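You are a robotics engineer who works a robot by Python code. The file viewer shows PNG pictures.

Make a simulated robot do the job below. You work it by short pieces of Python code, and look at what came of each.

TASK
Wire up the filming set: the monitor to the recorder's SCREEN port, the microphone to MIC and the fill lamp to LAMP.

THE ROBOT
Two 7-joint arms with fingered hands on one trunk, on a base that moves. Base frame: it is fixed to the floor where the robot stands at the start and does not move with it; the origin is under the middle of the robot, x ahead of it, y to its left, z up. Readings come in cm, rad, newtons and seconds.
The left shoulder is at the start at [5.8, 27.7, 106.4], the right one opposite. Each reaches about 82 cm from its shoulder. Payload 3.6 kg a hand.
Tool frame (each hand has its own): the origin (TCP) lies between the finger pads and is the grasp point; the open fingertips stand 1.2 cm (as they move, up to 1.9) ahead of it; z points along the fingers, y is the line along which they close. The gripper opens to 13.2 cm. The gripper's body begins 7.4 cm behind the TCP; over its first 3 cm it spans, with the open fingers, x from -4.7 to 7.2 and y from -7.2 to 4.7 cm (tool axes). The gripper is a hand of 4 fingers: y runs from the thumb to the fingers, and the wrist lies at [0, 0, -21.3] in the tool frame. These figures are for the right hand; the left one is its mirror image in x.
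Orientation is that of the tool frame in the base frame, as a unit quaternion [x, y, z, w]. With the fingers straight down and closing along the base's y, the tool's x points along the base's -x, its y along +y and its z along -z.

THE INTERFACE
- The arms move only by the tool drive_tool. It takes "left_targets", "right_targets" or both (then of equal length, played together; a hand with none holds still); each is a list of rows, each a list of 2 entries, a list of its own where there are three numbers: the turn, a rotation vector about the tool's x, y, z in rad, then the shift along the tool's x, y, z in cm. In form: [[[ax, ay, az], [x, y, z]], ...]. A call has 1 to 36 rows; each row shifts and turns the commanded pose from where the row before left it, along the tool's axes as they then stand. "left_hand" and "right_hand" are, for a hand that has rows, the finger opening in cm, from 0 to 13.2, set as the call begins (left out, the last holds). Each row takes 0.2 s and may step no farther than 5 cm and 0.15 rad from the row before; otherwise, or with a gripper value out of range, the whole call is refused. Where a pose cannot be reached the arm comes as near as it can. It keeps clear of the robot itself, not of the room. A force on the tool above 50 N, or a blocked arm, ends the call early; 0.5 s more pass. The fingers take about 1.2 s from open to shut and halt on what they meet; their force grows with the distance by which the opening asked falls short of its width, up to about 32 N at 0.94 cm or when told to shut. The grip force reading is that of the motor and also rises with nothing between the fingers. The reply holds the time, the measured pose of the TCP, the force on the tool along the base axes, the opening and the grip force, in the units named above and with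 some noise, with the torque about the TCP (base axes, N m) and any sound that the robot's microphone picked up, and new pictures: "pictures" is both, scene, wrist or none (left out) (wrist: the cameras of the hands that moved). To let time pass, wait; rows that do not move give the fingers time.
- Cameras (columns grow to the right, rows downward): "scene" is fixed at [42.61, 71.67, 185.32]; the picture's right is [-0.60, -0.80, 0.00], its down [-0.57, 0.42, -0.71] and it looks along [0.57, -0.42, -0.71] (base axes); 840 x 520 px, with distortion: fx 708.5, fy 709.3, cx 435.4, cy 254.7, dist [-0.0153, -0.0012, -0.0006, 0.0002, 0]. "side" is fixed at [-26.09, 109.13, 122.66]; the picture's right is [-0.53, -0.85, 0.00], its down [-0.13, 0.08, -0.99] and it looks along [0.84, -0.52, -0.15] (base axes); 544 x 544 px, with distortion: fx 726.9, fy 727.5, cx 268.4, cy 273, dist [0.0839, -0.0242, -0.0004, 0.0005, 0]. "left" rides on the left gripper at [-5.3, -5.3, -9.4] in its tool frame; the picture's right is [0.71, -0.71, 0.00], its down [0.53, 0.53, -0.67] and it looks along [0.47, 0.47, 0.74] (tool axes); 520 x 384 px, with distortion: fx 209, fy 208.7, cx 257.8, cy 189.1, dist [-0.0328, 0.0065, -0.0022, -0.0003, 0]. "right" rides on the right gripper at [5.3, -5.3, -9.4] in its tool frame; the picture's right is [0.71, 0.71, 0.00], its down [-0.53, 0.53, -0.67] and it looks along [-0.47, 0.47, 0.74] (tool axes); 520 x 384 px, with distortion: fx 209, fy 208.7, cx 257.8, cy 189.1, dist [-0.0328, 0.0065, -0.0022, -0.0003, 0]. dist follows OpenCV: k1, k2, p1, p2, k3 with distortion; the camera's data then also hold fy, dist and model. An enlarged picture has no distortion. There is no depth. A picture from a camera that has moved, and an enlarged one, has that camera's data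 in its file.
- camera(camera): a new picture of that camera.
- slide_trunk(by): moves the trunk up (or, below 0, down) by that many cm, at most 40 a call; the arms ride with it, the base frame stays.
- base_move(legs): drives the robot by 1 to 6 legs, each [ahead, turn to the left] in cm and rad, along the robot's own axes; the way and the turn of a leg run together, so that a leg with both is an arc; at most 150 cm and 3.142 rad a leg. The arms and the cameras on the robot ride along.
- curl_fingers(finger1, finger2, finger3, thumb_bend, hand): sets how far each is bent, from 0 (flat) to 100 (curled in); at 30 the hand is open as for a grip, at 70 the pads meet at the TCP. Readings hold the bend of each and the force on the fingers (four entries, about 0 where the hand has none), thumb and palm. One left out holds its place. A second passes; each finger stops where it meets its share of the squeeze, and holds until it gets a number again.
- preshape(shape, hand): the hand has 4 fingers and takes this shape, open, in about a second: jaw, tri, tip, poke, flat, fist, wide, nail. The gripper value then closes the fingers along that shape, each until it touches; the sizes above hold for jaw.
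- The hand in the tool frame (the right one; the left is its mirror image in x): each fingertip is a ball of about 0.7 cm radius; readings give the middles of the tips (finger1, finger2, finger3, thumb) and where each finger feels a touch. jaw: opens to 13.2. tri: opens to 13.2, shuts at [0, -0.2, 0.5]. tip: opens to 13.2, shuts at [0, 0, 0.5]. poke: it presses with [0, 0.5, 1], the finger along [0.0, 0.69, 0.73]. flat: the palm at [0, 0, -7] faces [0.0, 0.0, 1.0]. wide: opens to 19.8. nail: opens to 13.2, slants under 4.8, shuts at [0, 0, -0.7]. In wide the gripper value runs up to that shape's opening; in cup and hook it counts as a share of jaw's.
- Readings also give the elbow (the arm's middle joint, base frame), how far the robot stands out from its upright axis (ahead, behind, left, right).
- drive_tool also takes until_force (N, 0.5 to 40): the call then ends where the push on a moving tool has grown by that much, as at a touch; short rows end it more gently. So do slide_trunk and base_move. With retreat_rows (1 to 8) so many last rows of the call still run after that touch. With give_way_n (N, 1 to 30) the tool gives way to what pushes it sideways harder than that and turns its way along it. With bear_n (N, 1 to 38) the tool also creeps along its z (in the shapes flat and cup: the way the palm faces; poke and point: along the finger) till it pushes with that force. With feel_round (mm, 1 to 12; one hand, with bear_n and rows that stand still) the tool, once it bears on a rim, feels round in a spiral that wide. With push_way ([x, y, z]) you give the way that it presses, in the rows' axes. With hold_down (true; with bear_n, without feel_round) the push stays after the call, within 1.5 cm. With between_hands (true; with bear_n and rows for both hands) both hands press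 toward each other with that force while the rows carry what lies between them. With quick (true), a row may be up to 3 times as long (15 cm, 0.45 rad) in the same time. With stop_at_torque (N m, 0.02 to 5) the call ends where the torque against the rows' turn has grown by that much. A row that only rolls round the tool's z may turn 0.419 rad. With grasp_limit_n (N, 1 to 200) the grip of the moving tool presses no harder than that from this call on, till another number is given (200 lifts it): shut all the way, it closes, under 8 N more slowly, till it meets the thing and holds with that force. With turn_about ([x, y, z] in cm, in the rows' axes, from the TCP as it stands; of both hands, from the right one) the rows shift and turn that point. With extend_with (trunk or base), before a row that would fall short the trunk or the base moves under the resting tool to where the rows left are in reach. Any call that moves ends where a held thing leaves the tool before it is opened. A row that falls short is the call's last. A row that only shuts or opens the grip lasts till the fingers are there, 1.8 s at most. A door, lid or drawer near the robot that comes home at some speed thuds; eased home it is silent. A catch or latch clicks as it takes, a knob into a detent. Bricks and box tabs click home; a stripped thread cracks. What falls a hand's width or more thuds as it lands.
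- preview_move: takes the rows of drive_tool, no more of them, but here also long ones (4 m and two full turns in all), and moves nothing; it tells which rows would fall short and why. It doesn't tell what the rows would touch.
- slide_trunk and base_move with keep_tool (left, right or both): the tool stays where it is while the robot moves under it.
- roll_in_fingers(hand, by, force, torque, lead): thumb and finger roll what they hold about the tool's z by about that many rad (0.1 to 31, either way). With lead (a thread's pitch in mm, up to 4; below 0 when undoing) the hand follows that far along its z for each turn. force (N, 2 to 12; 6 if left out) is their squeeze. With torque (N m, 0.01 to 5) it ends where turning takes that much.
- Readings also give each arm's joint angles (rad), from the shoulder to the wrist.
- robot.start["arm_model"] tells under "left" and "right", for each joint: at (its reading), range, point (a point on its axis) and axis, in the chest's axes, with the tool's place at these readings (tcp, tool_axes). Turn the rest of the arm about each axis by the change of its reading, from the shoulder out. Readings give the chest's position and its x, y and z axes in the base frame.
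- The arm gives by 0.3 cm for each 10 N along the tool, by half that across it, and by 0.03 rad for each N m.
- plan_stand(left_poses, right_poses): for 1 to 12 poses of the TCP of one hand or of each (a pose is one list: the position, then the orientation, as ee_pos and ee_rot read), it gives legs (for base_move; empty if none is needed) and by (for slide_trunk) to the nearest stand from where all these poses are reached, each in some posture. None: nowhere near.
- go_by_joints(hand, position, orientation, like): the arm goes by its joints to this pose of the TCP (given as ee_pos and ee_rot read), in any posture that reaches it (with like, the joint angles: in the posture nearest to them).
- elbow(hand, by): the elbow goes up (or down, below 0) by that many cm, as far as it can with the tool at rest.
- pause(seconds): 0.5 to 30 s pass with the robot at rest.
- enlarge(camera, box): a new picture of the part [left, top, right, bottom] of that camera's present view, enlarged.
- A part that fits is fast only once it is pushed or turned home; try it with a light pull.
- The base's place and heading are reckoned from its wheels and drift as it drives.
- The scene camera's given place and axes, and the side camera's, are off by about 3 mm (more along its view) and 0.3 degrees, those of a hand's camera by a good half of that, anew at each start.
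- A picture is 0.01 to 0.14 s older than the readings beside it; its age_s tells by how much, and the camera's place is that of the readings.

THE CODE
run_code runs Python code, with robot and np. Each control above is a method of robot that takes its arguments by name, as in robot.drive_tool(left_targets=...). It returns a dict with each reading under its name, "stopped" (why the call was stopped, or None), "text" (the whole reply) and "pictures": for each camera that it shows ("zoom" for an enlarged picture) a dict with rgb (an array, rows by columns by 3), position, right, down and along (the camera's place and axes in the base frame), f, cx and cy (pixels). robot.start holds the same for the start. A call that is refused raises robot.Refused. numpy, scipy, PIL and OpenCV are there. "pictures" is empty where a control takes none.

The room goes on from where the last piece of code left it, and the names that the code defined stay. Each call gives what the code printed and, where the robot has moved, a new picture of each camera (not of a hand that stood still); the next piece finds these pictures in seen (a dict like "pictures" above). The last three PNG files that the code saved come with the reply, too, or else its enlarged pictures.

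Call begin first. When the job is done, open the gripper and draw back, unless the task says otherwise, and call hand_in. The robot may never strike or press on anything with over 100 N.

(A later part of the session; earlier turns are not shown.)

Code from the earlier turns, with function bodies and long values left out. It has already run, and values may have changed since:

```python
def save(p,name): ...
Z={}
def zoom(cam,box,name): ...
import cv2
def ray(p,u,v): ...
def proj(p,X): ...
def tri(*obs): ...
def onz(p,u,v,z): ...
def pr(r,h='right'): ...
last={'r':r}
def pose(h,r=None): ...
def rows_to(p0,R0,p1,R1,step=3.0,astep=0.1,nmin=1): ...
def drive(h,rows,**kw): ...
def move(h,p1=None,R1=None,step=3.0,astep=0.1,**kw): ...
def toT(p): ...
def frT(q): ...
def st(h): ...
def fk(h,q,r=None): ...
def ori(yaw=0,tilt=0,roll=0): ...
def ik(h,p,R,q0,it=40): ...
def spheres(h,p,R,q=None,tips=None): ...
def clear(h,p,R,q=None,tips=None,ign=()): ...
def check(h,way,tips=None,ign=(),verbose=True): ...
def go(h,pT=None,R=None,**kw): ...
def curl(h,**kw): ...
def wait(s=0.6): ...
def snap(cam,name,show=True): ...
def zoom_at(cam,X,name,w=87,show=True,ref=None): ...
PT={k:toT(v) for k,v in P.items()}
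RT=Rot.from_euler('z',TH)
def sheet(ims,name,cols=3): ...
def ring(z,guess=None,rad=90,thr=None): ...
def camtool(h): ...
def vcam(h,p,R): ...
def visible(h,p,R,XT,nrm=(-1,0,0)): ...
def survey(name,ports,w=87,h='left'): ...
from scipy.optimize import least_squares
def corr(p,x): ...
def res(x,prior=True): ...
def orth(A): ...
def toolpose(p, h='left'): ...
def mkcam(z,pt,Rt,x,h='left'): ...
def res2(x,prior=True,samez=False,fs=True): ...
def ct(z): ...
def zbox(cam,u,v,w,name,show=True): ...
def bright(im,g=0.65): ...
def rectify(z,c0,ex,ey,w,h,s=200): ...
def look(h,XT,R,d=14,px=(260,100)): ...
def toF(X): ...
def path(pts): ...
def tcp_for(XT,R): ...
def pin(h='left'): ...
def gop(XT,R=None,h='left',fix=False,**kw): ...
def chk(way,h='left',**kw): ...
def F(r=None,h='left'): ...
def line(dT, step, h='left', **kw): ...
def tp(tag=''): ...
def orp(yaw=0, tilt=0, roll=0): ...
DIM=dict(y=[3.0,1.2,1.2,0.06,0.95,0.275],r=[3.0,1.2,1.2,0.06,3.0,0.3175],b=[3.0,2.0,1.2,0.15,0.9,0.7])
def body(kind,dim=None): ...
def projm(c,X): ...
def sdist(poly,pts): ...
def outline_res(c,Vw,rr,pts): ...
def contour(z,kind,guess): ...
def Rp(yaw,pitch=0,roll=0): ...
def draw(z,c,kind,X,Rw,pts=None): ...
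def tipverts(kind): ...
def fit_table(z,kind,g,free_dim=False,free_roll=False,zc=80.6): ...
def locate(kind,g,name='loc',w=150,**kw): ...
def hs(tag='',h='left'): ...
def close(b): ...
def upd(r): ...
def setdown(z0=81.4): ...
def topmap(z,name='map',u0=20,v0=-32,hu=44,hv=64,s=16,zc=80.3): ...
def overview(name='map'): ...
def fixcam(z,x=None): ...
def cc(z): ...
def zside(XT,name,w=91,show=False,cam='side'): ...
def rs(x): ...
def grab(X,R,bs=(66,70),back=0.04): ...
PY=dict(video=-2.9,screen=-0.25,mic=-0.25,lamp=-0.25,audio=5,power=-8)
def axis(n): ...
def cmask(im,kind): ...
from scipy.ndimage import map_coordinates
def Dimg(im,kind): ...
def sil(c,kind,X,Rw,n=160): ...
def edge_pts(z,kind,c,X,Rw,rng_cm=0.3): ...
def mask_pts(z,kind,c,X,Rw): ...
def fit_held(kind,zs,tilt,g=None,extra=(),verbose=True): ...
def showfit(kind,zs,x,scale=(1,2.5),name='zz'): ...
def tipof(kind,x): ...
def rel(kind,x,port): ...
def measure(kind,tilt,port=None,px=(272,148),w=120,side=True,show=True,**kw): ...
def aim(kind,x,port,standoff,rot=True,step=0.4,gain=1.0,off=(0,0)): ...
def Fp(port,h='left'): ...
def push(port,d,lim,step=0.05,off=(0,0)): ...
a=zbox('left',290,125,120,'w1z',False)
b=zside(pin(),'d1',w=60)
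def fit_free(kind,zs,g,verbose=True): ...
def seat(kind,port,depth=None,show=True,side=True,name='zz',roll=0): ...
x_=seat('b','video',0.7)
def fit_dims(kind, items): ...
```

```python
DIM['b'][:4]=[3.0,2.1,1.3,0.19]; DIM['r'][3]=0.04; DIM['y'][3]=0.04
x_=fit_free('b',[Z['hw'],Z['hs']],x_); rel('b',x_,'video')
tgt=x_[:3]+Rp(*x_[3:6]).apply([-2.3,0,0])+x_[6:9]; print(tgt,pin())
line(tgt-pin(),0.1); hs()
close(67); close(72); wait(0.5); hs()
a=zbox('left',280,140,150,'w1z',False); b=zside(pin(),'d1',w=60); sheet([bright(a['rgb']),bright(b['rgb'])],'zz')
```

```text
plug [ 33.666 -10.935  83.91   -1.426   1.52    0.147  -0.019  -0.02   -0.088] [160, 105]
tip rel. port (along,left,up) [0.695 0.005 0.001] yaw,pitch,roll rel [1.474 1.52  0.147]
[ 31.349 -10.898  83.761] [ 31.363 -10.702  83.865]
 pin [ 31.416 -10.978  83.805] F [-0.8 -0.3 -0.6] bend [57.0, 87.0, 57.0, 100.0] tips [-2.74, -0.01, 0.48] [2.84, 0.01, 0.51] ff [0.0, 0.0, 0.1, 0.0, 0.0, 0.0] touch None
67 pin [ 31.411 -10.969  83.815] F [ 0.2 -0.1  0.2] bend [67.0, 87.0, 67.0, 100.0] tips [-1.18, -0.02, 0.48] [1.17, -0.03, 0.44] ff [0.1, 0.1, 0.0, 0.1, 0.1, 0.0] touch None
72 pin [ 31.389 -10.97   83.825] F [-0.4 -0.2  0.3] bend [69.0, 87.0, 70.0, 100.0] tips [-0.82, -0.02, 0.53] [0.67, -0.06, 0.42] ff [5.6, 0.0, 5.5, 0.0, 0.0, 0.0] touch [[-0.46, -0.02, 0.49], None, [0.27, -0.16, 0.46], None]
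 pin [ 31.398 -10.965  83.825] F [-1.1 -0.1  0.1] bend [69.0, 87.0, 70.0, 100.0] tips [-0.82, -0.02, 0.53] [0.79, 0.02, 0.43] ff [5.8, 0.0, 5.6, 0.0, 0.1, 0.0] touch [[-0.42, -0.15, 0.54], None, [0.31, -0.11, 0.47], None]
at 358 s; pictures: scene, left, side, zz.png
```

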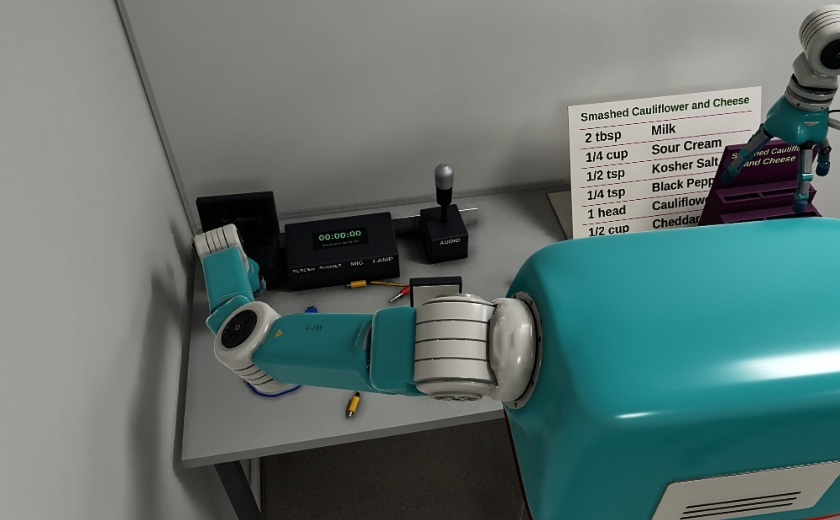

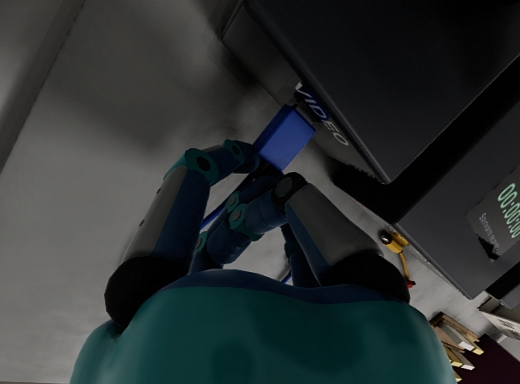

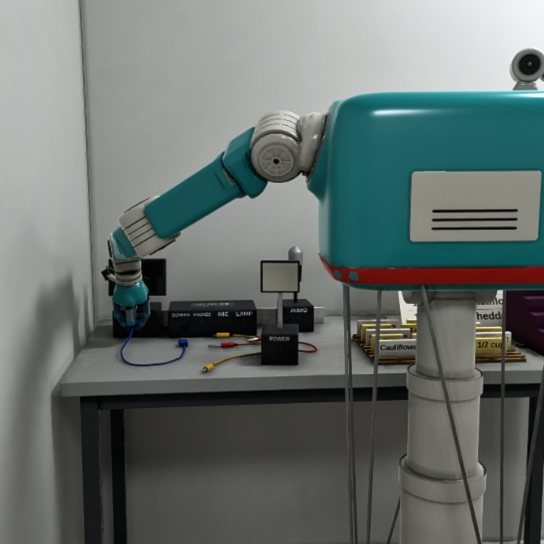

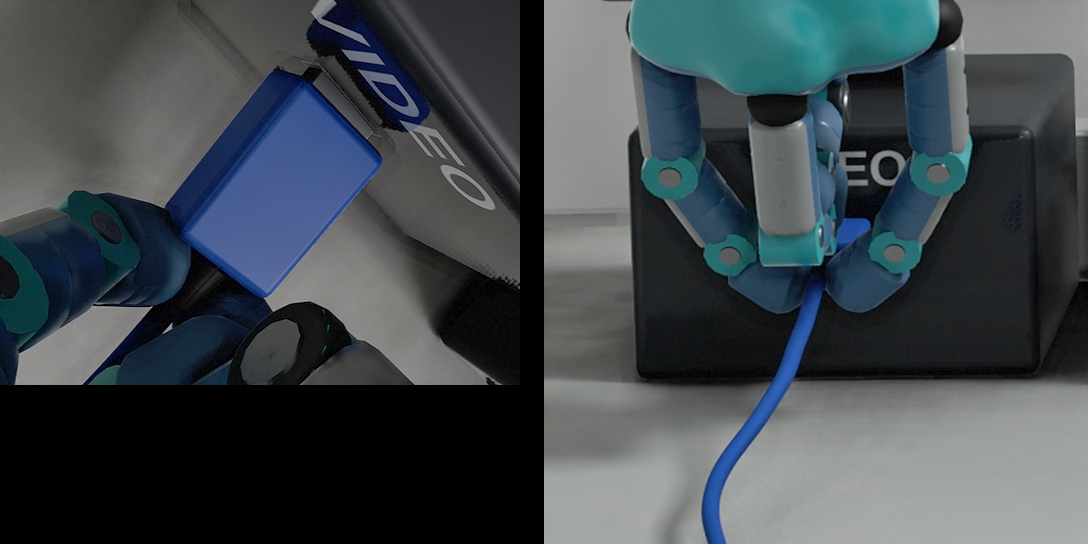

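```python
ims=[]
for k in range(4):
    r=push('video',0.25,8.0,off=(0.02,0.01)); hs(); ims.append(bright(zbox('left',300,120,87,'w1z',False)['rgb']))
    if Fp('video')[0]<-14: break
sheet(ims,'zz',4 if len(ims)<4 else 2)
```

```text
moved [ 0.056 -0.003 -0.001] F [-5.7  0.  -0. ] ff 6.2 6.0 []
 pin [ 31.454 -10.97   83.824] F [-5.7  0.3 -0. ] bend [69.0, 87.0, 70.0, 100.0] tips [-0.82, -0.02, 0.53] [0.79, 0.02, 0.43] ff [6.2, 0.0, 6.0, 0.0, 0.0, 0.0] touch [[-0.33, -0.08, 0.51], None, [0.29, -0.14, 0.53], None]
moved [ 0.014  0.174 -0.09 ] F [-8.5 -0.5  0.2] ff 6.1 6.3 []
 pin [ 31.477 -10.798  83.734] F [-8.5 -0.1  0.2] bend [69.0, 87.0, 70.0, 100.0] tips [-0.82, -0.02, 0.53] [0.79, 0.02, 0.43] ff [6.1, 0.1, 6.3, 0.0, 0.1, 0.0] touch [[-0.42, -0.06, 0.53], None, [0.29, -0.09, 0.61], None]
['heard: snap']
moved [-0.098 -0.034  0.07 ] F [-9.3 -0.2 -0.2] ff 6.3 6.4 ['heard: snap']
 pin [ 31.378 -10.827  83.803] F [-9.3  0.3 -0.2] bend [69.0, 87.0, 70.0, 100.0] tips [-0.82, -0.02, 0.53] [0.79, 0.02, 0.43] ff [6.3, 0.0, 6.4, 0.0, 0.0, 0.0] touch [[-0.33, -0.13, 0.46], None, [0.3, -0.09, 0.52], None]
moved [ 0.353  0.15  -0.09 ] F [-11.5   0.2   0.3] ff 6.7 6.7 []
 pin [ 31.738 -10.695  83.713] F [-11.4   0.8   0.3] bend [69.0, 87.0, 70.0, 100.0] tips [-0.82, -0.02, 0.53] [0.67, 0.07, 0.47] ff [6.7, 0.1, 6.7, 0.1, 0.1, 0.0] touch [[-0.37, -0.11, 0.58], None, [0.23, -0.08, 0.49], None]
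at 366 s; pictures: scene, left, side, zz.png
```

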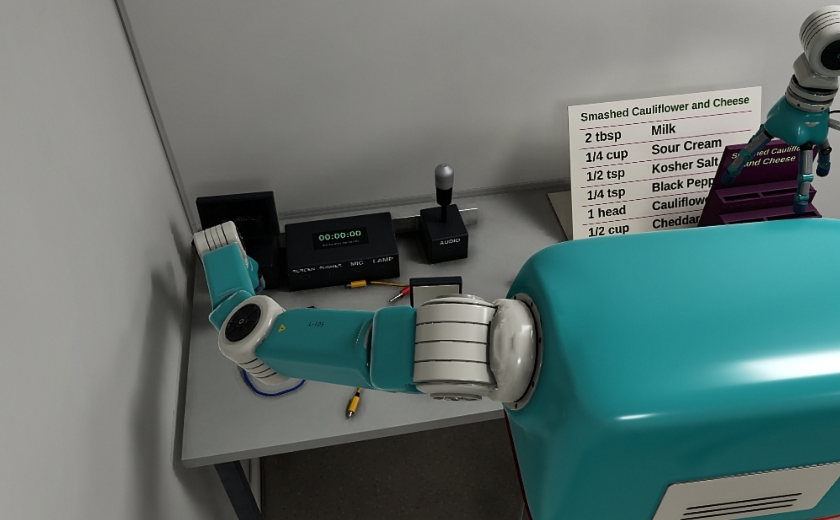

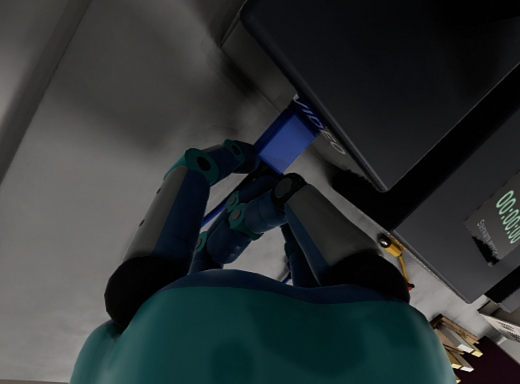

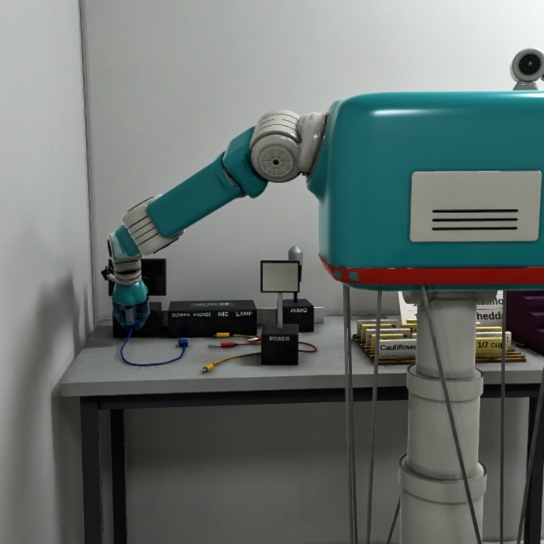

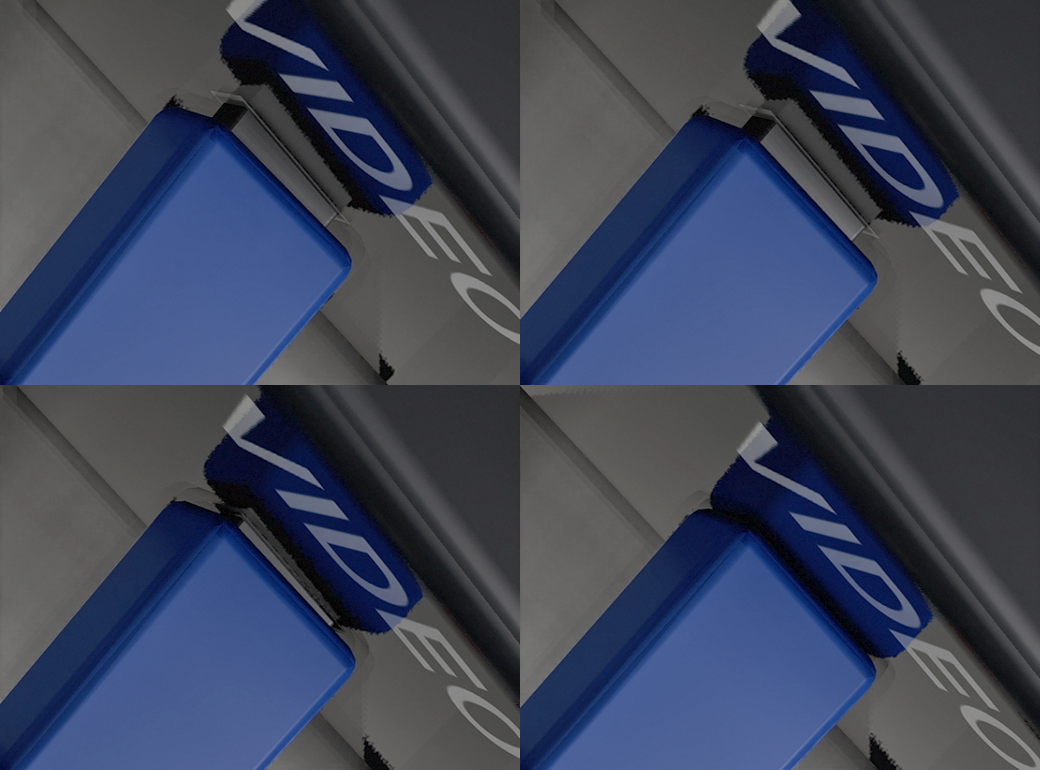

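```python
def pulltest(port,lim=2.0):
    for k in range(14):
        f=Fp(port)[0]
        if f>lim: break
        d=-0.2 if f<-5 else -0.08
        line(axis(port)*d,0.05); wait(0.5)
    print('pull',np.round(Fp(port),1),'steps',k)
def release(port,b=60,back=2.5,up=1.5):
    curl('left',finger1=b,finger3=b); wait(0.5); line(-axis(port)*0.6,0.2)
    line(-axis(port)*(back-0.6)+[0,0,up],0.3); wait(0.5)
pulltest('video'); ims=[bright(zbox('left',300,120,87,'w1z',False)['rgb'])]
push('video',0.5,6.0); push('video',-0.25,20)
release('video',back=1.0,up=1.0)
x_=seat('b','video')
sheet(ims,'z2')
```

```text
pull [ 2.4  1.6 -0. ] steps 7
moved [ 0.093  0.116 -0.161] F [-4.3  0.9  0.7] ff 6.3 5.9 []
moved [-0.008  0.016  0.021] F [-1.7  1.   0.2] ff 6.7 5.2 []
plug [ 33.857 -10.921  83.959  -2.786   0.144   0.118  -0.024   0.102  -0.068] [160, 131]
tip rel. port (along,left,up) [ 0.886 -0.029 -0.008] yaw,pitch,roll rel [0.114 0.144 0.118]
at 383 s; pictures: scene, left, side, zz.png, z2.png
```

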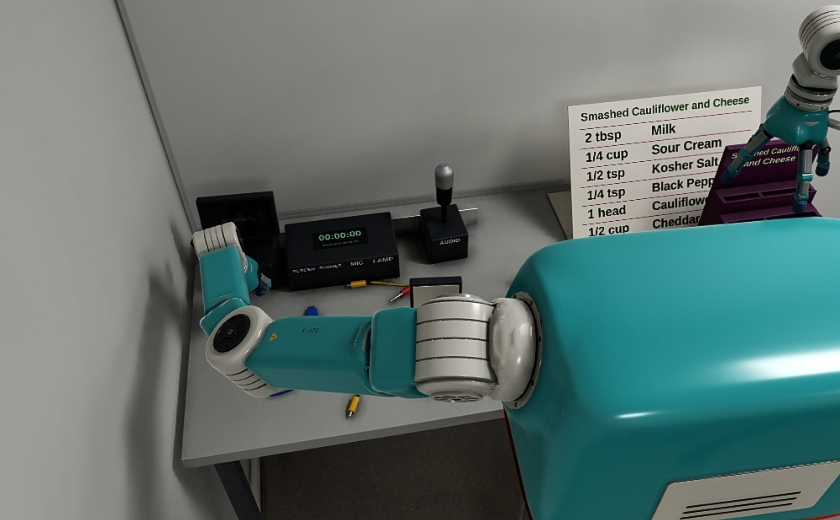

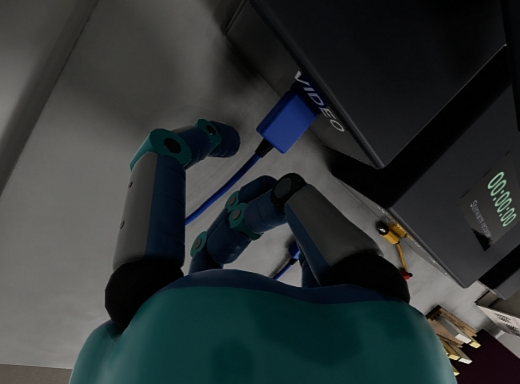

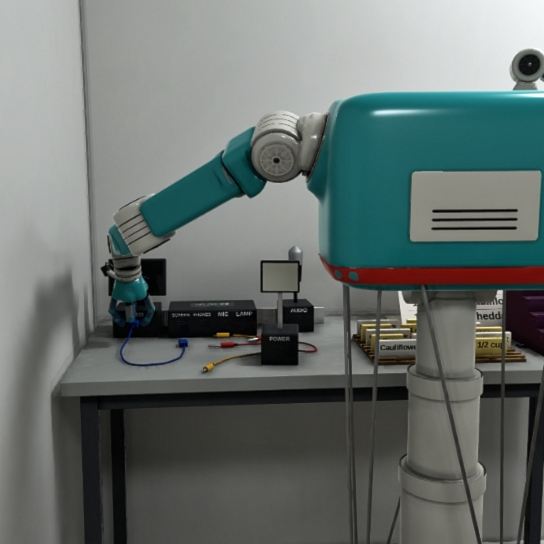

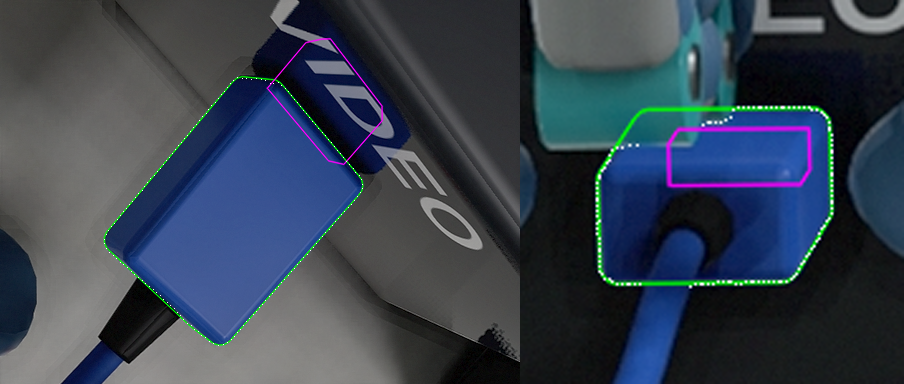

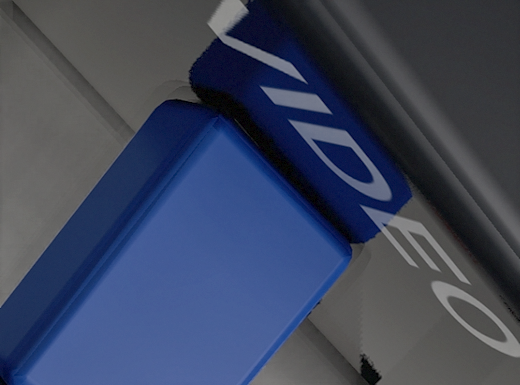

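```python
way=[([29.5,-11,89],orp(0,22)),([23.5,-22.5,87],orp(8,22))]
chk(way)
for w_ in way: gop(*w_,step=1.5)
wait(0.5); curl('left',finger1=58,finger3=58); st('left')
def fit_table(z,kind,g,free_roll=False,**kw):
    if isinstance(z,str): z=Z[z]
    c=cc(z); zc=79.98+DIM[kind][2]/2; Vb,rr=body(kind); x=np.r_[g,0.0]; x0=x.copy()
    ps=lambda x:(frT([x[0],x[1],zc]),RT*Rp(x[2],0,x[3]))
    for rg,fs in [(1.0,0.4),(0.7,0.2),(0.4,0.1),(0.2,0.04),(0.1,0.015)]:
        pts=edge_pts(z,kind,c,*ps(x),rg)
        def f(x):
            X,Rw=ps(x); s=c['f']/((X-c['position'])@c['along']); d=outline_res(c,X+Rw.apply(Vb),rr,pts)/s/fs
            return np.r_[np.sqrt(np.log1p(d*d))*np.sign(d),x[3]/(8 if free_roll else 0.01)]
        s=least_squares(f,x,x_scale=[1,1,30,30]); x=s.x
    return x,np.median(np.abs(s.fun)),draw(z,c,kind,*ps(x))
p=snap('left','w1',False)
m=cv2.morphologyEx(((Dimg(p['rgb'],'b')>14)).astype(np.uint8),cv2.MORPH_OPEN,np.ones((7,7),np.uint8)); n,lab,stats,cen=cv2.connectedComponentsWithStats(m)
for k in range(1,n): print(stats[k],toT(onz(cc(p),*cen[k],80.8)))
```

```text
[ 29.313 -11.     89.464] clear (2.9, 'cam', 'wall') ikerr 0.0 elbow [ -7.079 -14.887 113.128] q [ 0.404  1.095 -0.339  1.163 -1.967  1.091 -0.048]
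[ 23.315 -22.526  87.464] clear (4.9, 'cam', 'wall') ikerr 0.0 elbow [-11.712 -14.218 110.826] q [ 0.197  1.085 -0.372  1.723 -2.283  1.172  0.616]
left T [ 23.277 -22.561  87.33 ] elbow [-11.833 -14.391 110.76 ] F [-0.227  0.22  -0.6  ] q [ 0.188  1.077 -0.356  1.728 -2.292  1.183  0.614]
[   0    0   51   94 1252] [18.126 -9.279 80.8  ]
[ 247  104   39   40 1007] [ 26.271 -22.814  80.8  ]
[  0 137   8  24 142] [ 11.521 -12.04   80.8  ]
[365 219  19  13 202] [ 29.563 -42.197  80.8  ]
[453 354  33  30 563] [  31.425 -157.66    80.8  ]
at 387 s; pictures: scene, left, side
```

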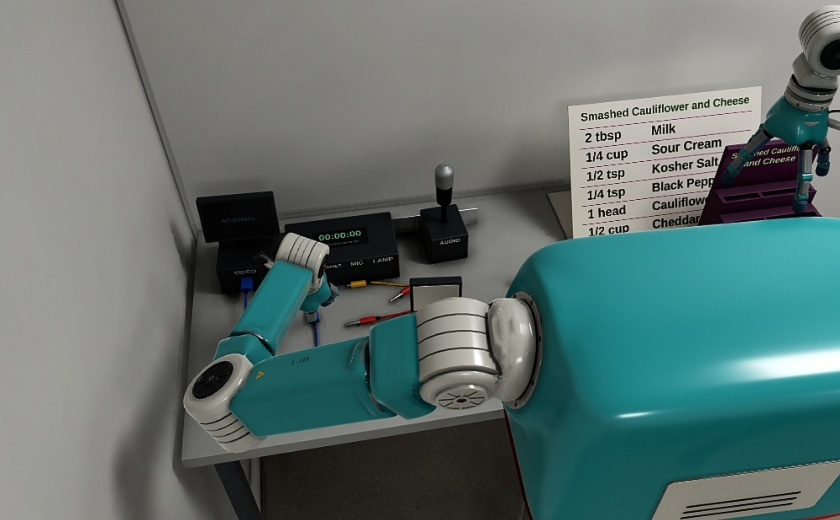

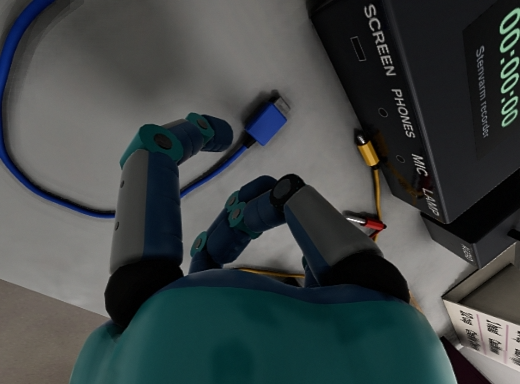

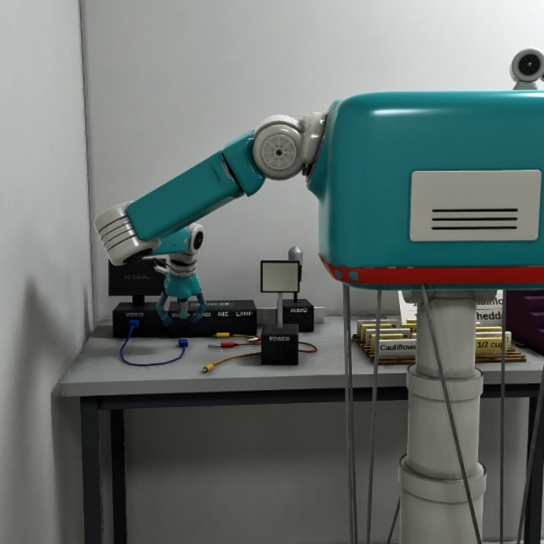

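```python
g,im=locate('b',(26.3,-22.85,10))
G=np.r_[g[:2],0]-Rp(g[2]).apply([0.45,0,0])
grab(G,orp(g[2],22),(63,70))
line([0,0,0.6],0.2); line([0,0,2.4],0.5); wait(0.5); close(74); close(79); wait(0.5); hs()
gop(PT['screen']-axis('screen')*5.5+[0,0,0.4],orp(PY['screen'],22),step=0.6); wait(0.8); hs()
x_=measure('b',22,'screen')
```

```text
plug [ 26.241 -22.835   5.948  -0.001] res 0.53
over pin [ 25.808 -23.081  81.187] F [-0.4  0.6 -0.2] bend [57.0, 87.0, 57.0, 100.0] tips [-2.86, 0.01, 0.54] [2.77, -0.01, 0.5] ff [0.1, 0.0, 0.0, 0.1, 0.1, 0.0] touch None
STOPPED: stopped in row 15 (left hand): the force on the tool changed by as much as was asked; the comma
table pin [ 25.807 -22.992  80.817] F [-1.1 -0.5  3.8] bend [56.0, 87.0, 57.0, 100.0] tips [-2.94, -0.02, 0.48] [2.77, -0.01, 0.5] ff [1.6, 0.1, 1.6, 0.0, 0.0, 0.0] touch [[-2.98, 0.39, 1.32], None, [2.67, 0.37, 1.37], None]
STOPPED: stopped in row 1 (left hand): the held thing left the tool; the commanded pose is now the measu
63 pin [ 25.75  -22.862  80.937] F [0.  0.  0.3] bend [63.0, 87.0, 63.0, 100.0] tips [-1.83, 0.04, 0.57] [1.74, 0.09, 0.42] ff [0.0, 0.1, 0.0, 0.0, 0.1, 0.0] touch None
70 pin [ 25.739 -22.879  81.277] F [-1.6  0.   4.3] bend [63.0, 87.0, 63.0, 100.0] tips [-1.45, -0.07, 1.08] [1.5, -0.05, 1.04] ff [8.0, 0.0, 9.9, 0.0, 0.1, 0.0] touch [[-1.14, 0.16, 0.99], None, [1.21, 0.22, 1.19], None]
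 pin [ 25.725 -22.921  81.307] F [-2.9 -0.6  7.6] bend [62.0, 87.0, 63.0, 100.0] tips [-1.45, -0.07, 1.08] [1.42, 0.04, 1.0] ff [7.6, 0.1, 11.3, 0.0, 0.0, 0.0] touch [[-1.12, -0.03, 0.99], None, [1.19, 0.12, 1.16], None]
74 pin [ 25.819 -22.972  83.926] F [-0.2 -0.1 -0.1] bend [64.0, 87.0, 62.0, 100.0] tips [-1.36, -0.01, 0.95] [1.55, 0.06, 0.99] ff [4.3, 0.1, 4.4, 0.0, 0.1, 0.1] touch [[-1.05, 0.0, 0.83], None, [1.13, -0.06, 0.89], None]
79 pin [ 25.814 -22.963  83.926] F [ 0.2  0.1 -0.1] bend [65.0, 87.0, 62.0, 100.0] tips [-1.41, -0.04, 0.73] [1.57, 0.02, 0.87] ff [6.6, 0.0, 6.5, 0.1, 0.0, 0.0] touch [[-0.89, 0.06, 0.78], None, [1.13, 0.0, 0.87], None]
 pin [ 25.814 -22.963  83.926] F [ 0.4 -0.3 -0.9] bend [65.0, 87.0, 62.0, 100.0] tips [-1.41, -0.04, 0.73] [1.57, 0.02, 0.87] ff [6.6, 0.1, 6.6, 0.0, 0.0, 0.0] touch [[-0.83, -0.07, 0.73], None, [1.15, 0.02, 0.96], None]
 pin [ 28.134 -22.216  84.337] F [ 0.3 -0.2 -0.2] bend [65.0, 87.0, 62.0, 100.0] tips [-1.41, -0.04, 0.73] [1.57, 0.02, 0.87] ff [6.4, 0.0, 6.6, 0.0, 0.0, 0.0] touch [[-0.91, 0.03, 0.79], None, [1.18, 0.05, 0.9], None]
plug [ 28.304 -22.369  83.819   1.098  -7.633   2.817   0.007  -0.075   0.029] 
  sd [0.094 0.009 0.022 0.391 0.232 0.662] nominal [ 28.333 -22.37   83.984   0.004   0.152   0.072] pts [32, 137]
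tip rel. port (along,left,up) [-3.096 -0.1   -0.472] yaw,pitch,roll rel [ 1.348 -7.633  2.817]
at 405 s; pictures: scene, left, side, zz.png
```

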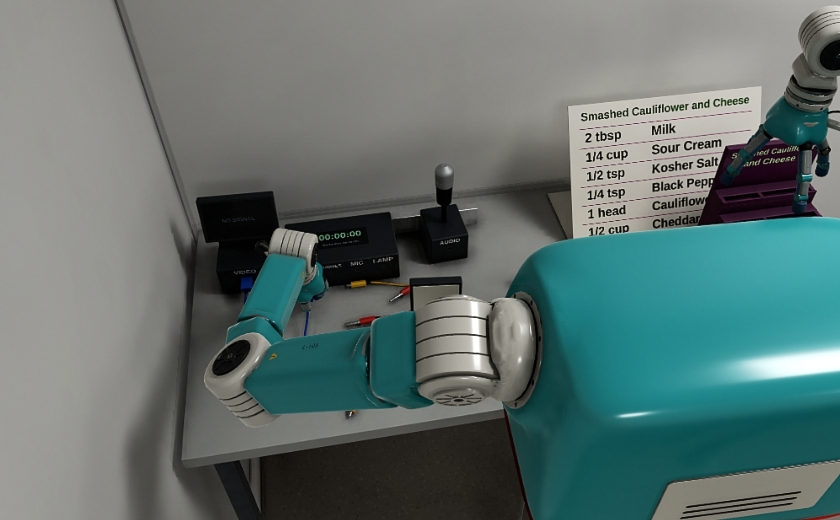

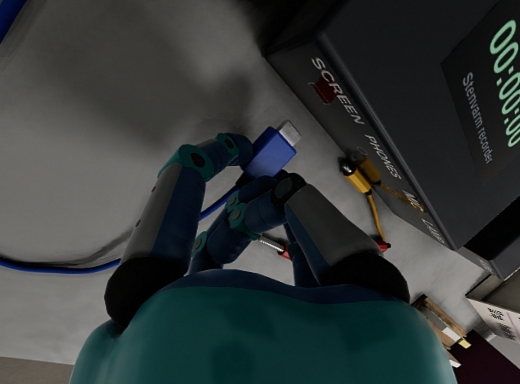

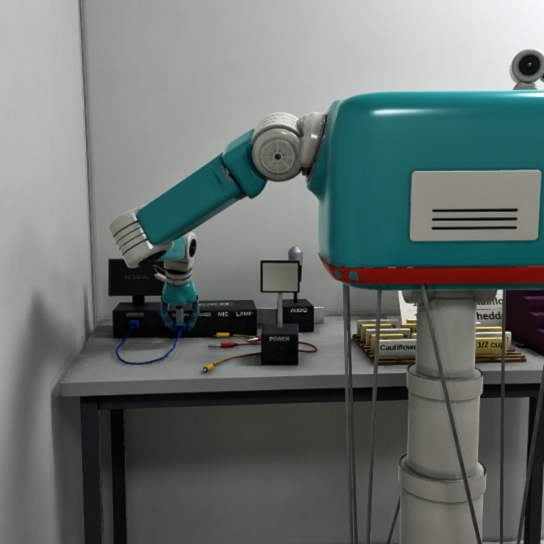

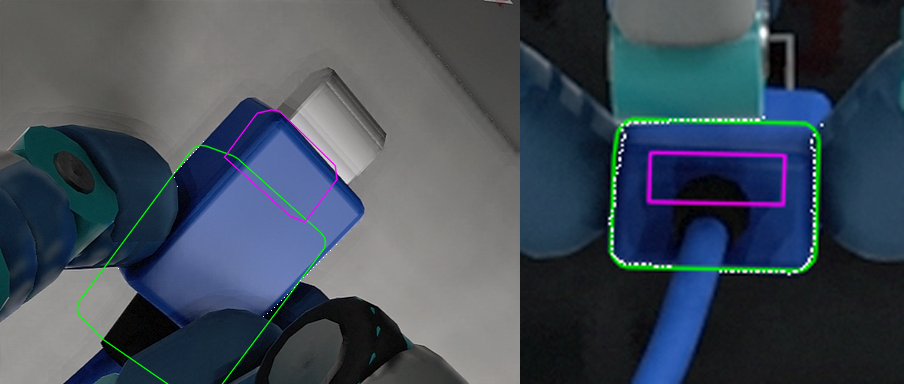

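```python
def score(kind,zs,x):
    n=0; Vb,rr=body(kind)
    for k,z in enumerate(zs):
        c=cc(z); X=frT(x[:3]+(x[6:9] if k==0 else 0)); Rw=RT*Rp(*x[3:6]); pts=edge_pts(z,kind,c,X,Rw,0.08)
        if len(pts): s=c['f']/((X-c['position'])@c['along']); n+=(2 if k==0 else 1)*np.exp(-(outline_res(c,X+Rw.apply(Vb),rr,pts)/s/0.02)**2).sum()
    return n
def nominal(z,tilt):
    pt,Rt=toolpose(z)[:2]; r=last['r']; mid=(np.array(r['left_fingertips'][0])+np.array(r['left_fingertips'][2]))/2
    X0=toT(pt+Rt.apply(mid+[0,0,0.15])); Rn=RT.inv()*Rt*orp(0,tilt).inv()*RT; e0=Rn.as_euler('ZYX',degrees=True); return np.r_[X0,e0[0],-e0[1],e0[2]]
def multi(kind,zs,tilt,gs=None):
    x0=nominal(zs[0],tilt); best=None
    if gs is None: gs=[np.r_[x0[:3]+Rp(*x0[3:]).apply([a,0,0]),x0[3],x0[4]+p_,x0[5]] for a in(0,0.5,1.0) for p_ in(0,7)]
    for g in gs:
        x=fit_held(kind,zs,tilt,g=g,verbose=False); s=score(kind,zs,x)
        if best is None or s>best[0]: best=(s,x)
    print('plug',best[1],'score',round(best[0]),'nominal',x0); return best[1]
def measure(kind,tilt,port=None,px=(276,144),w=120,side=True,show=True,g=None):
    zs=[zbox('left',px[0],px[1],w,'hw',False)]
    if side: zs.append(zside(pin(),'hs',w=60))
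    x=multi(kind,zs,tilt,None if g is None else [g,g+np.r_[Rp(*g[3:6]).apply([0.3,0,0]),0,0,0],g-np.r_[Rp(*g[3:6]).apply([0.3,0,0]),0,0,0]])
    if port: rel(kind,x,port)
    if show: showfit(kind,zs,x)
    return x
x_=measure('b',22,'screen')
```

```text
plug [ 29.124 -22.41   83.823  -2.034   1.033   4.203  -0.013  -0.013  -0.062] score 262 nominal [ 28.333 -22.37   83.984   0.004   0.152   0.072]
tip rel. port (along,left,up) [-2.256 -0.268 -0.107] yaw,pitch,roll rel [-1.784  1.033  4.203]
at 405 s; pictures: zz.png
```

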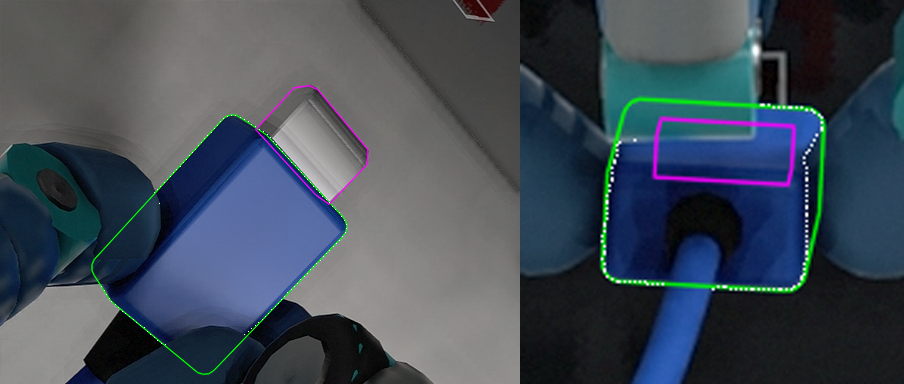

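```python
g=aim('b',x_,'screen',0.5); hs()
x_=measure('b',22,'screen',g=g)
e=Rp(PY['screen']).inv().apply(tipof('b',x_)-PT['screen'])
if max(abs(e[1]),abs(e[2]))>0.04 or abs(x_[5])>1.5:
    g=aim('b',x_,'screen',0.35); x_=measure('b',22,'screen',g=g)
```

```text
pin [ 29.976 -22.094  84.545] F [-0.3  0.3 -0.3] bend [65.0, 87.0, 62.0, 100.0] tips [-1.41, -0.04, 0.73] [1.57, 0.02, 0.87] ff [6.4, 0.1, 6.5, 0.0, 0.0, 0.0] touch [[-0.92, 0.04, 0.8], None, [1.18, 0.0, 0.89], None]
plug [ 30.886 -22.315  83.846  -0.935  -4.444  -0.708   0.018   0.034   0.069] score 203 nominal [ 30.155 -22.211  84.142   1.358  -0.85   -4.037]
tip rel. port (along,left,up) [-0.5   -0.12  -0.313] yaw,pitch,roll rel [-0.685 -4.444 -0.708]
plug [ 31.115 -22.162  84.165   0.313   4.449   0.604   0.     -0.012  -0.01 ] score 263 nominal [ 30.324 -22.131  84.341   2.129   3.222  -3.715]
tip rel. port (along,left,up) [-0.271  0.087  0.378] yaw,pitch,roll rel [0.563 4.449 0.604]
at 408 s; pictures: scene, left, side, zz.png
```

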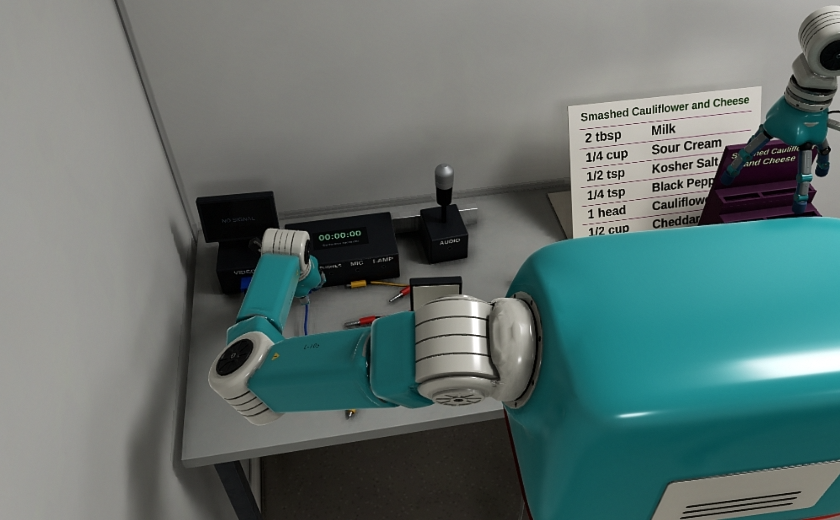

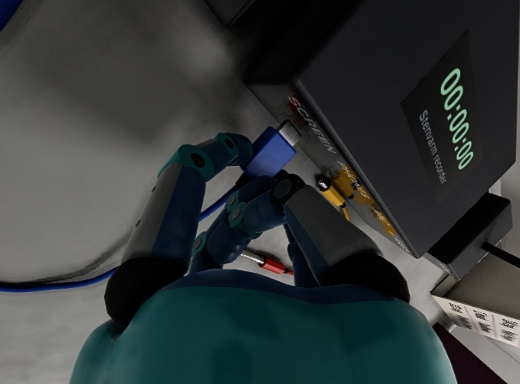

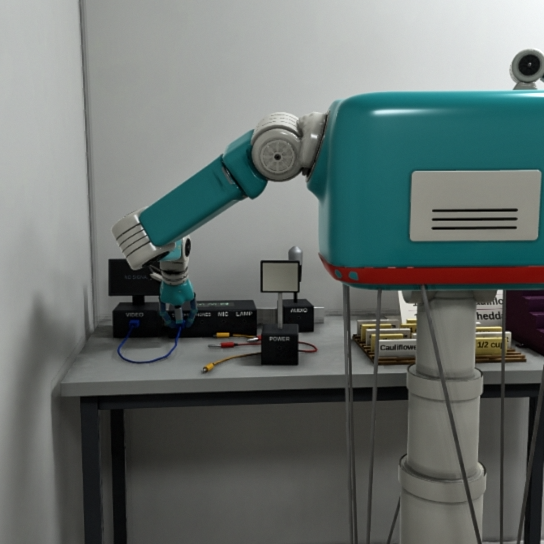

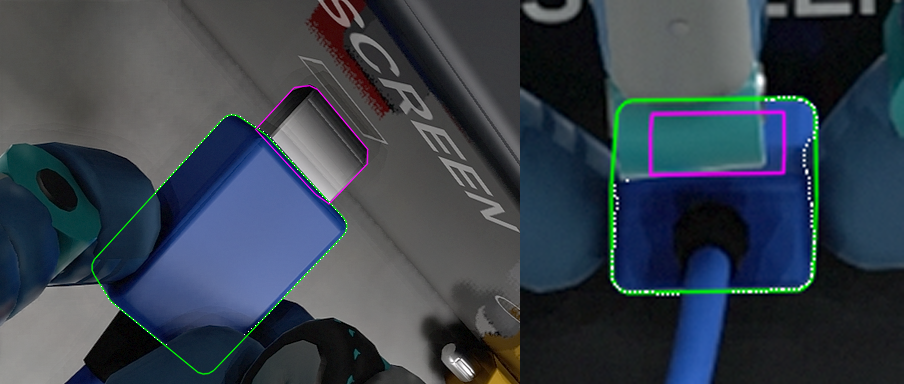

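```python
def measure(kind,tilt,port=None,px=(276,144),w=120,side=True,show=True,g=None):
    zs=[zbox('left',px[0],px[1],w,'hw',False)]
    if side: zs.append(zside(pin(),'hs',w=60))
    gs=None if g is None else [g[:6]+np.r_[Rp(*g[3:6]).apply([a,0,dz]),0,p_,0] for a,dz,p_ in[(0,0,0),(0.25,0,0),(-0.25,0,0),(0,0.1,5),(0,0.2,9),(0,-0.1,-4)]]
    x=multi(kind,zs,tilt,gs)
    if port: rel(kind,x,port)
    if show: showfit(kind,zs,x)
    return x
g=aim('b',x_,'screen',0.35); x_=measure('b',22,'screen',g=g)
```

```text
plug [ 30.973 -22.202  83.869  -0.669  -4.255  -0.305   0.003   0.014   0.005] score 212 nominal [ 30.226 -22.13   84.093   1.639  -0.888  -4.07 ]
tip rel. port (along,left,up) [-0.413  0.005 -0.282] yaw,pitch,roll rel [-0.419 -4.255 -0.305]
at 410 s; pictures: scene, left, side, zz.png
```

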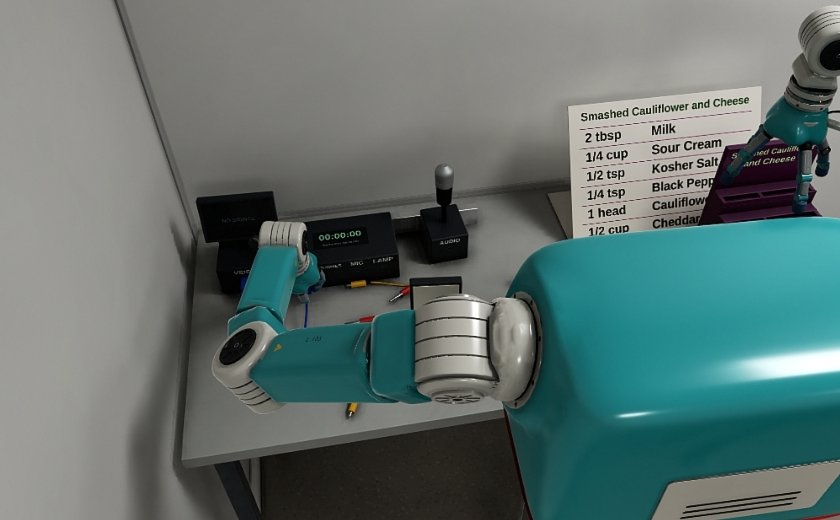

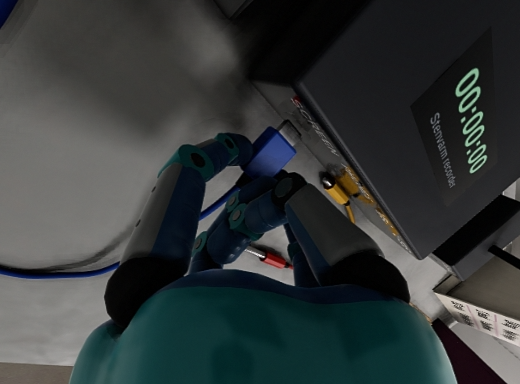

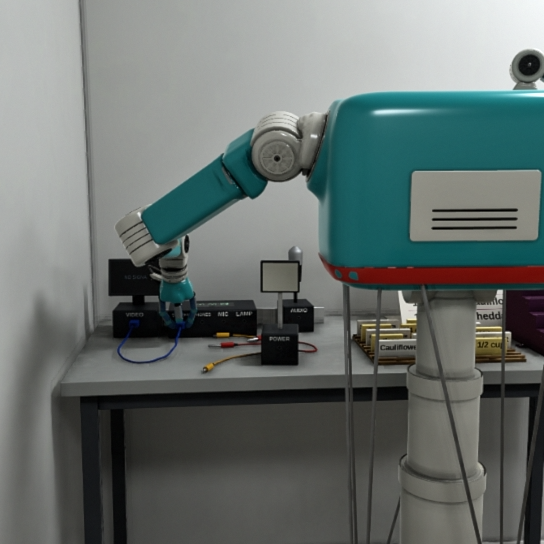

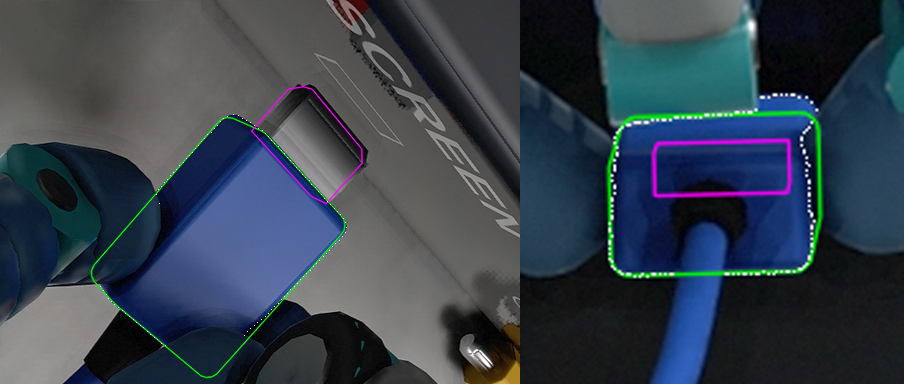

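```python
def edge_pts(z,kind,c,X,Rw,rng_cm=0.3):
    key=('D',kind)
    if key not in z:
        z[key]=Dimg(z['rgb'],kind); im=cv2.GaussianBlur(np.asarray(z['rgb']).astype(np.float32),(0,0),1.0); z['fing']=(im[...,1]-im[...,0])/(im[...,1]+10)
    D=z[key]; s=c['f']/((X-c['position'])@c['along']); P_,N=sil(c,kind,X,Rw); m=max(4,rng_cm*s); ts=np.arange(-m-4,m+4.1,0.5); out=[]; H,W=D.shape
    for p,n in zip(P_,N):
        q=p+ts[:,None]*n
        if not(3<p[0]<W-3 and 3<p[1]<H-3): continue
        d=map_coordinates(D,[q[:,1],q[:,0]],order=1,mode='nearest'); ins,outs=d[:-12],d[12:]
        ok=(ins>9)&(outs<0.42*ins)
        if not ok.any(): continue
        i=np.where(ok)[0][-1]; lo=max(0,i-12); seg=slice(lo,min(len(d),i+13)); g=-np.gradient(d)[seg]; j=int(np.argmax(g)); w=np.clip(g-0.5*g[j],0,None)*(np.abs(np.arange(len(g))-j)<6)
        if w.sum()<=0: continue
        e=p+n*(ts[seg]*w).sum()/w.sum(); o=e+5*n
        if map_coordinates(z['fing'],[[o[1]],[o[0]]],order=1,mode='nearest')[0]>0.2: continue
        out.append(e)
    return np.array(out).reshape(-1,2)
x_=measure('b',22,'screen',g=g)
```

```text
plug [ 31.012 -22.174  83.958  -0.633   0.23    0.082  -0.014   0.008  -0.089] score 258 nominal [ 30.226 -22.13   84.093   1.639  -0.888  -4.07 ]
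tip rel. port (along,left,up) [-0.368  0.035 -0.005] yaw,pitch,roll rel [-0.383  0.23   0.082]
at 410 s; pictures: zz.png
```

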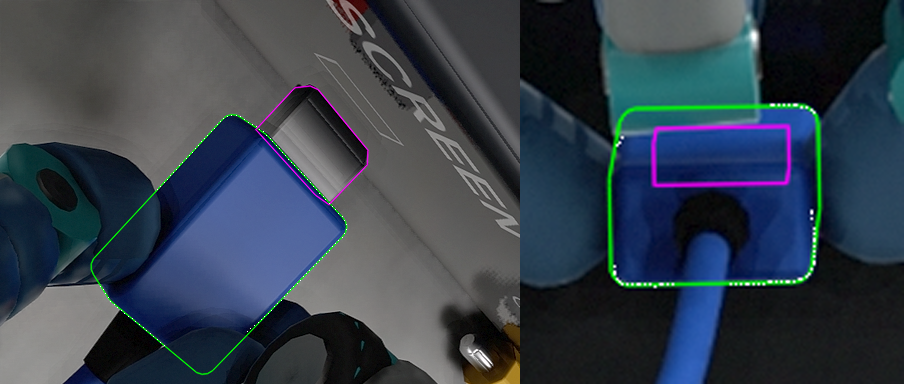

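```python
push('screen',0.7,4.0,off=(-0.03,0))
push('screen',0.45,5.0)
push('screen',0.3,5.0); hs()
g=x_[:6].copy(); g[:3]=PT['screen']-axis('screen')*(2.4-0.65)
x_=measure('b',22,'screen',g=g)
```

```text
moved [0.562 0.025 0.09 ] F [-1.7 -0.2 -0.1] ff 6.7 6.6 []
STOPPED: stopped in row 9 (left hand): the force on the tool changed by as much as was asked; the comman
moved [ 0.168 -0.047 -0.191] F [-3.5 -0.2  0.2] ff 6.7 7.2 []
moved [ 0.162 -0.118  0.02 ] F [-6.6 -0.4  0.1] ff 6.8 7.5 []
 pin [ 30.978 -22.101  84.393] F [-6.6 -0.3  0.1] bend [65.0, 87.0, 62.0, 100.0] tips [-1.36, -0.09, 0.66] [1.57, 0.02, 0.87] ff [6.8, 0.1, 7.5, 0.0, 0.0, 0.1] touch [[-0.84, -0.05, 0.85], None, [1.17, -0.01, 0.94], None]
plug [ 31.736 -22.185  83.894  -1.298   1.704   0.096  -0.008  -0.064  -0.052] score 237 nominal [ 31.092 -22.199  84.1     1.531  -1.455  -4.122]
tip rel. port (along,left,up) [ 0.356 -0.001 -0.007] yaw,pitch,roll rel [-1.048  1.704  0.096]
at 418 s; pictures: scene, left, side, zz.png
```

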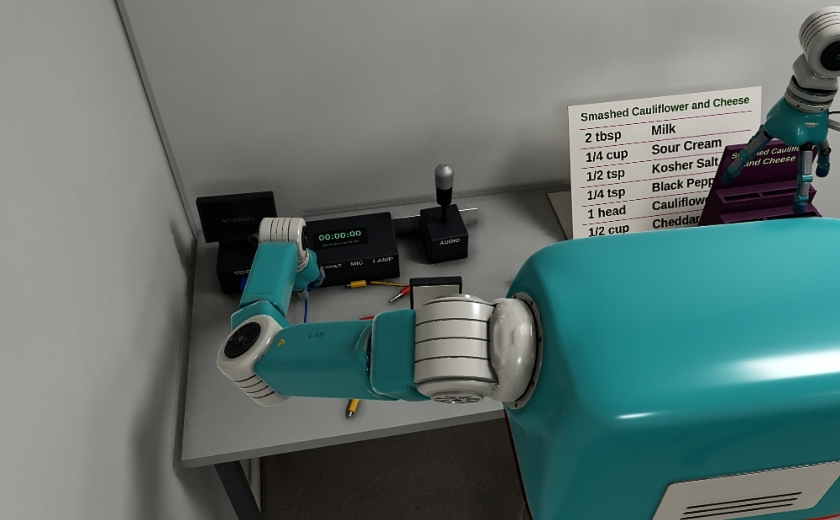

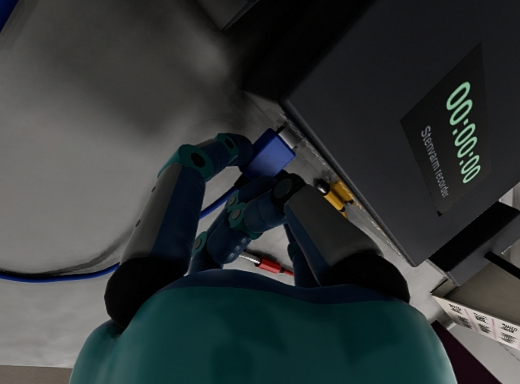

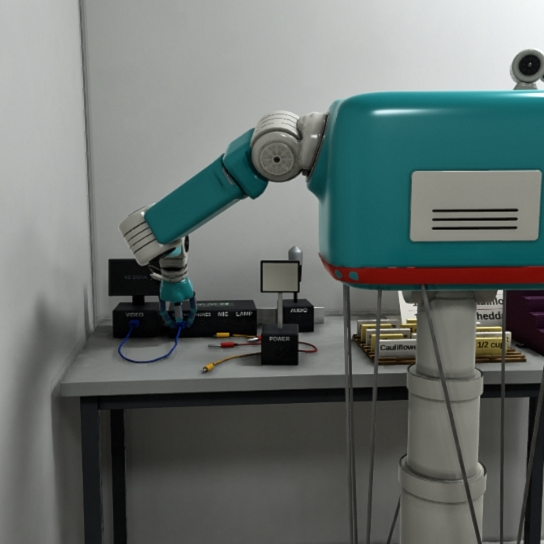

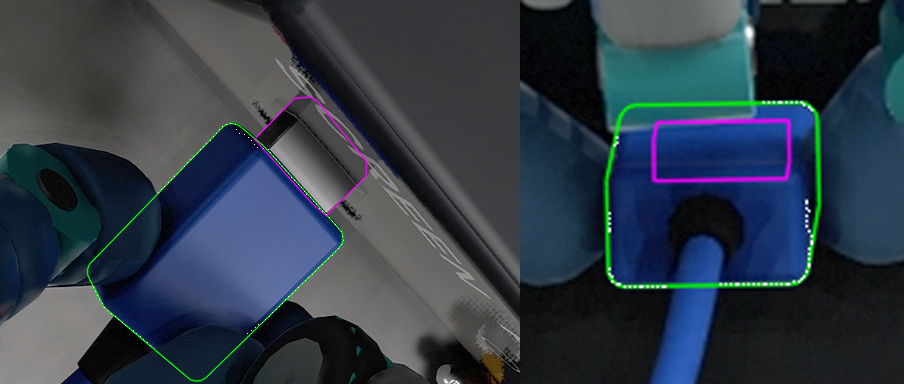

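```python
push('screen',0.35,6.0,off=(0,0.03))
push('screen',0.3,6.0); hs()
g=x_[:6].copy(); g[:3]=PT['screen']-axis('screen')*(2.4-0.65)
x_=measure('b',22,'screen',g=g)
```

```text
moved [0.486 0.177 0.041] F [-4.2 -0.9 -0.3] ff 4.7 5.4 []
moved [ 0.161 -0.073  0.039] F [-6.2 -1.4  0.4] ff 4.7 6.1 []
 pin [ 31.625 -22.     84.473] F [-6.2 -1.4  0.4] bend [67.0, 87.0, 65.0, 100.0] tips [-1.1, 0.03, 0.54] [1.2, -0.02, 0.8] ff [4.7, 0.0, 6.1, 0.1, 0.1, 0.1] touch [[-0.9, 0.09, 0.8], None, [1.2, -0.01, 0.79], None]
plug [ 31.779 -22.131  83.999  -2.311  -0.131  -1.097  -0.014  -0.034  -0.064] score 188 nominal [ 31.698 -22.075  84.195   1.523  -1.457  -4.069]
tip rel. port (along,left,up) [0.397 0.011 0.021] yaw,pitch,roll rel [-2.061 -0.131 -1.097]
at 423 s; pictures: scene, left, side, zz.png
```

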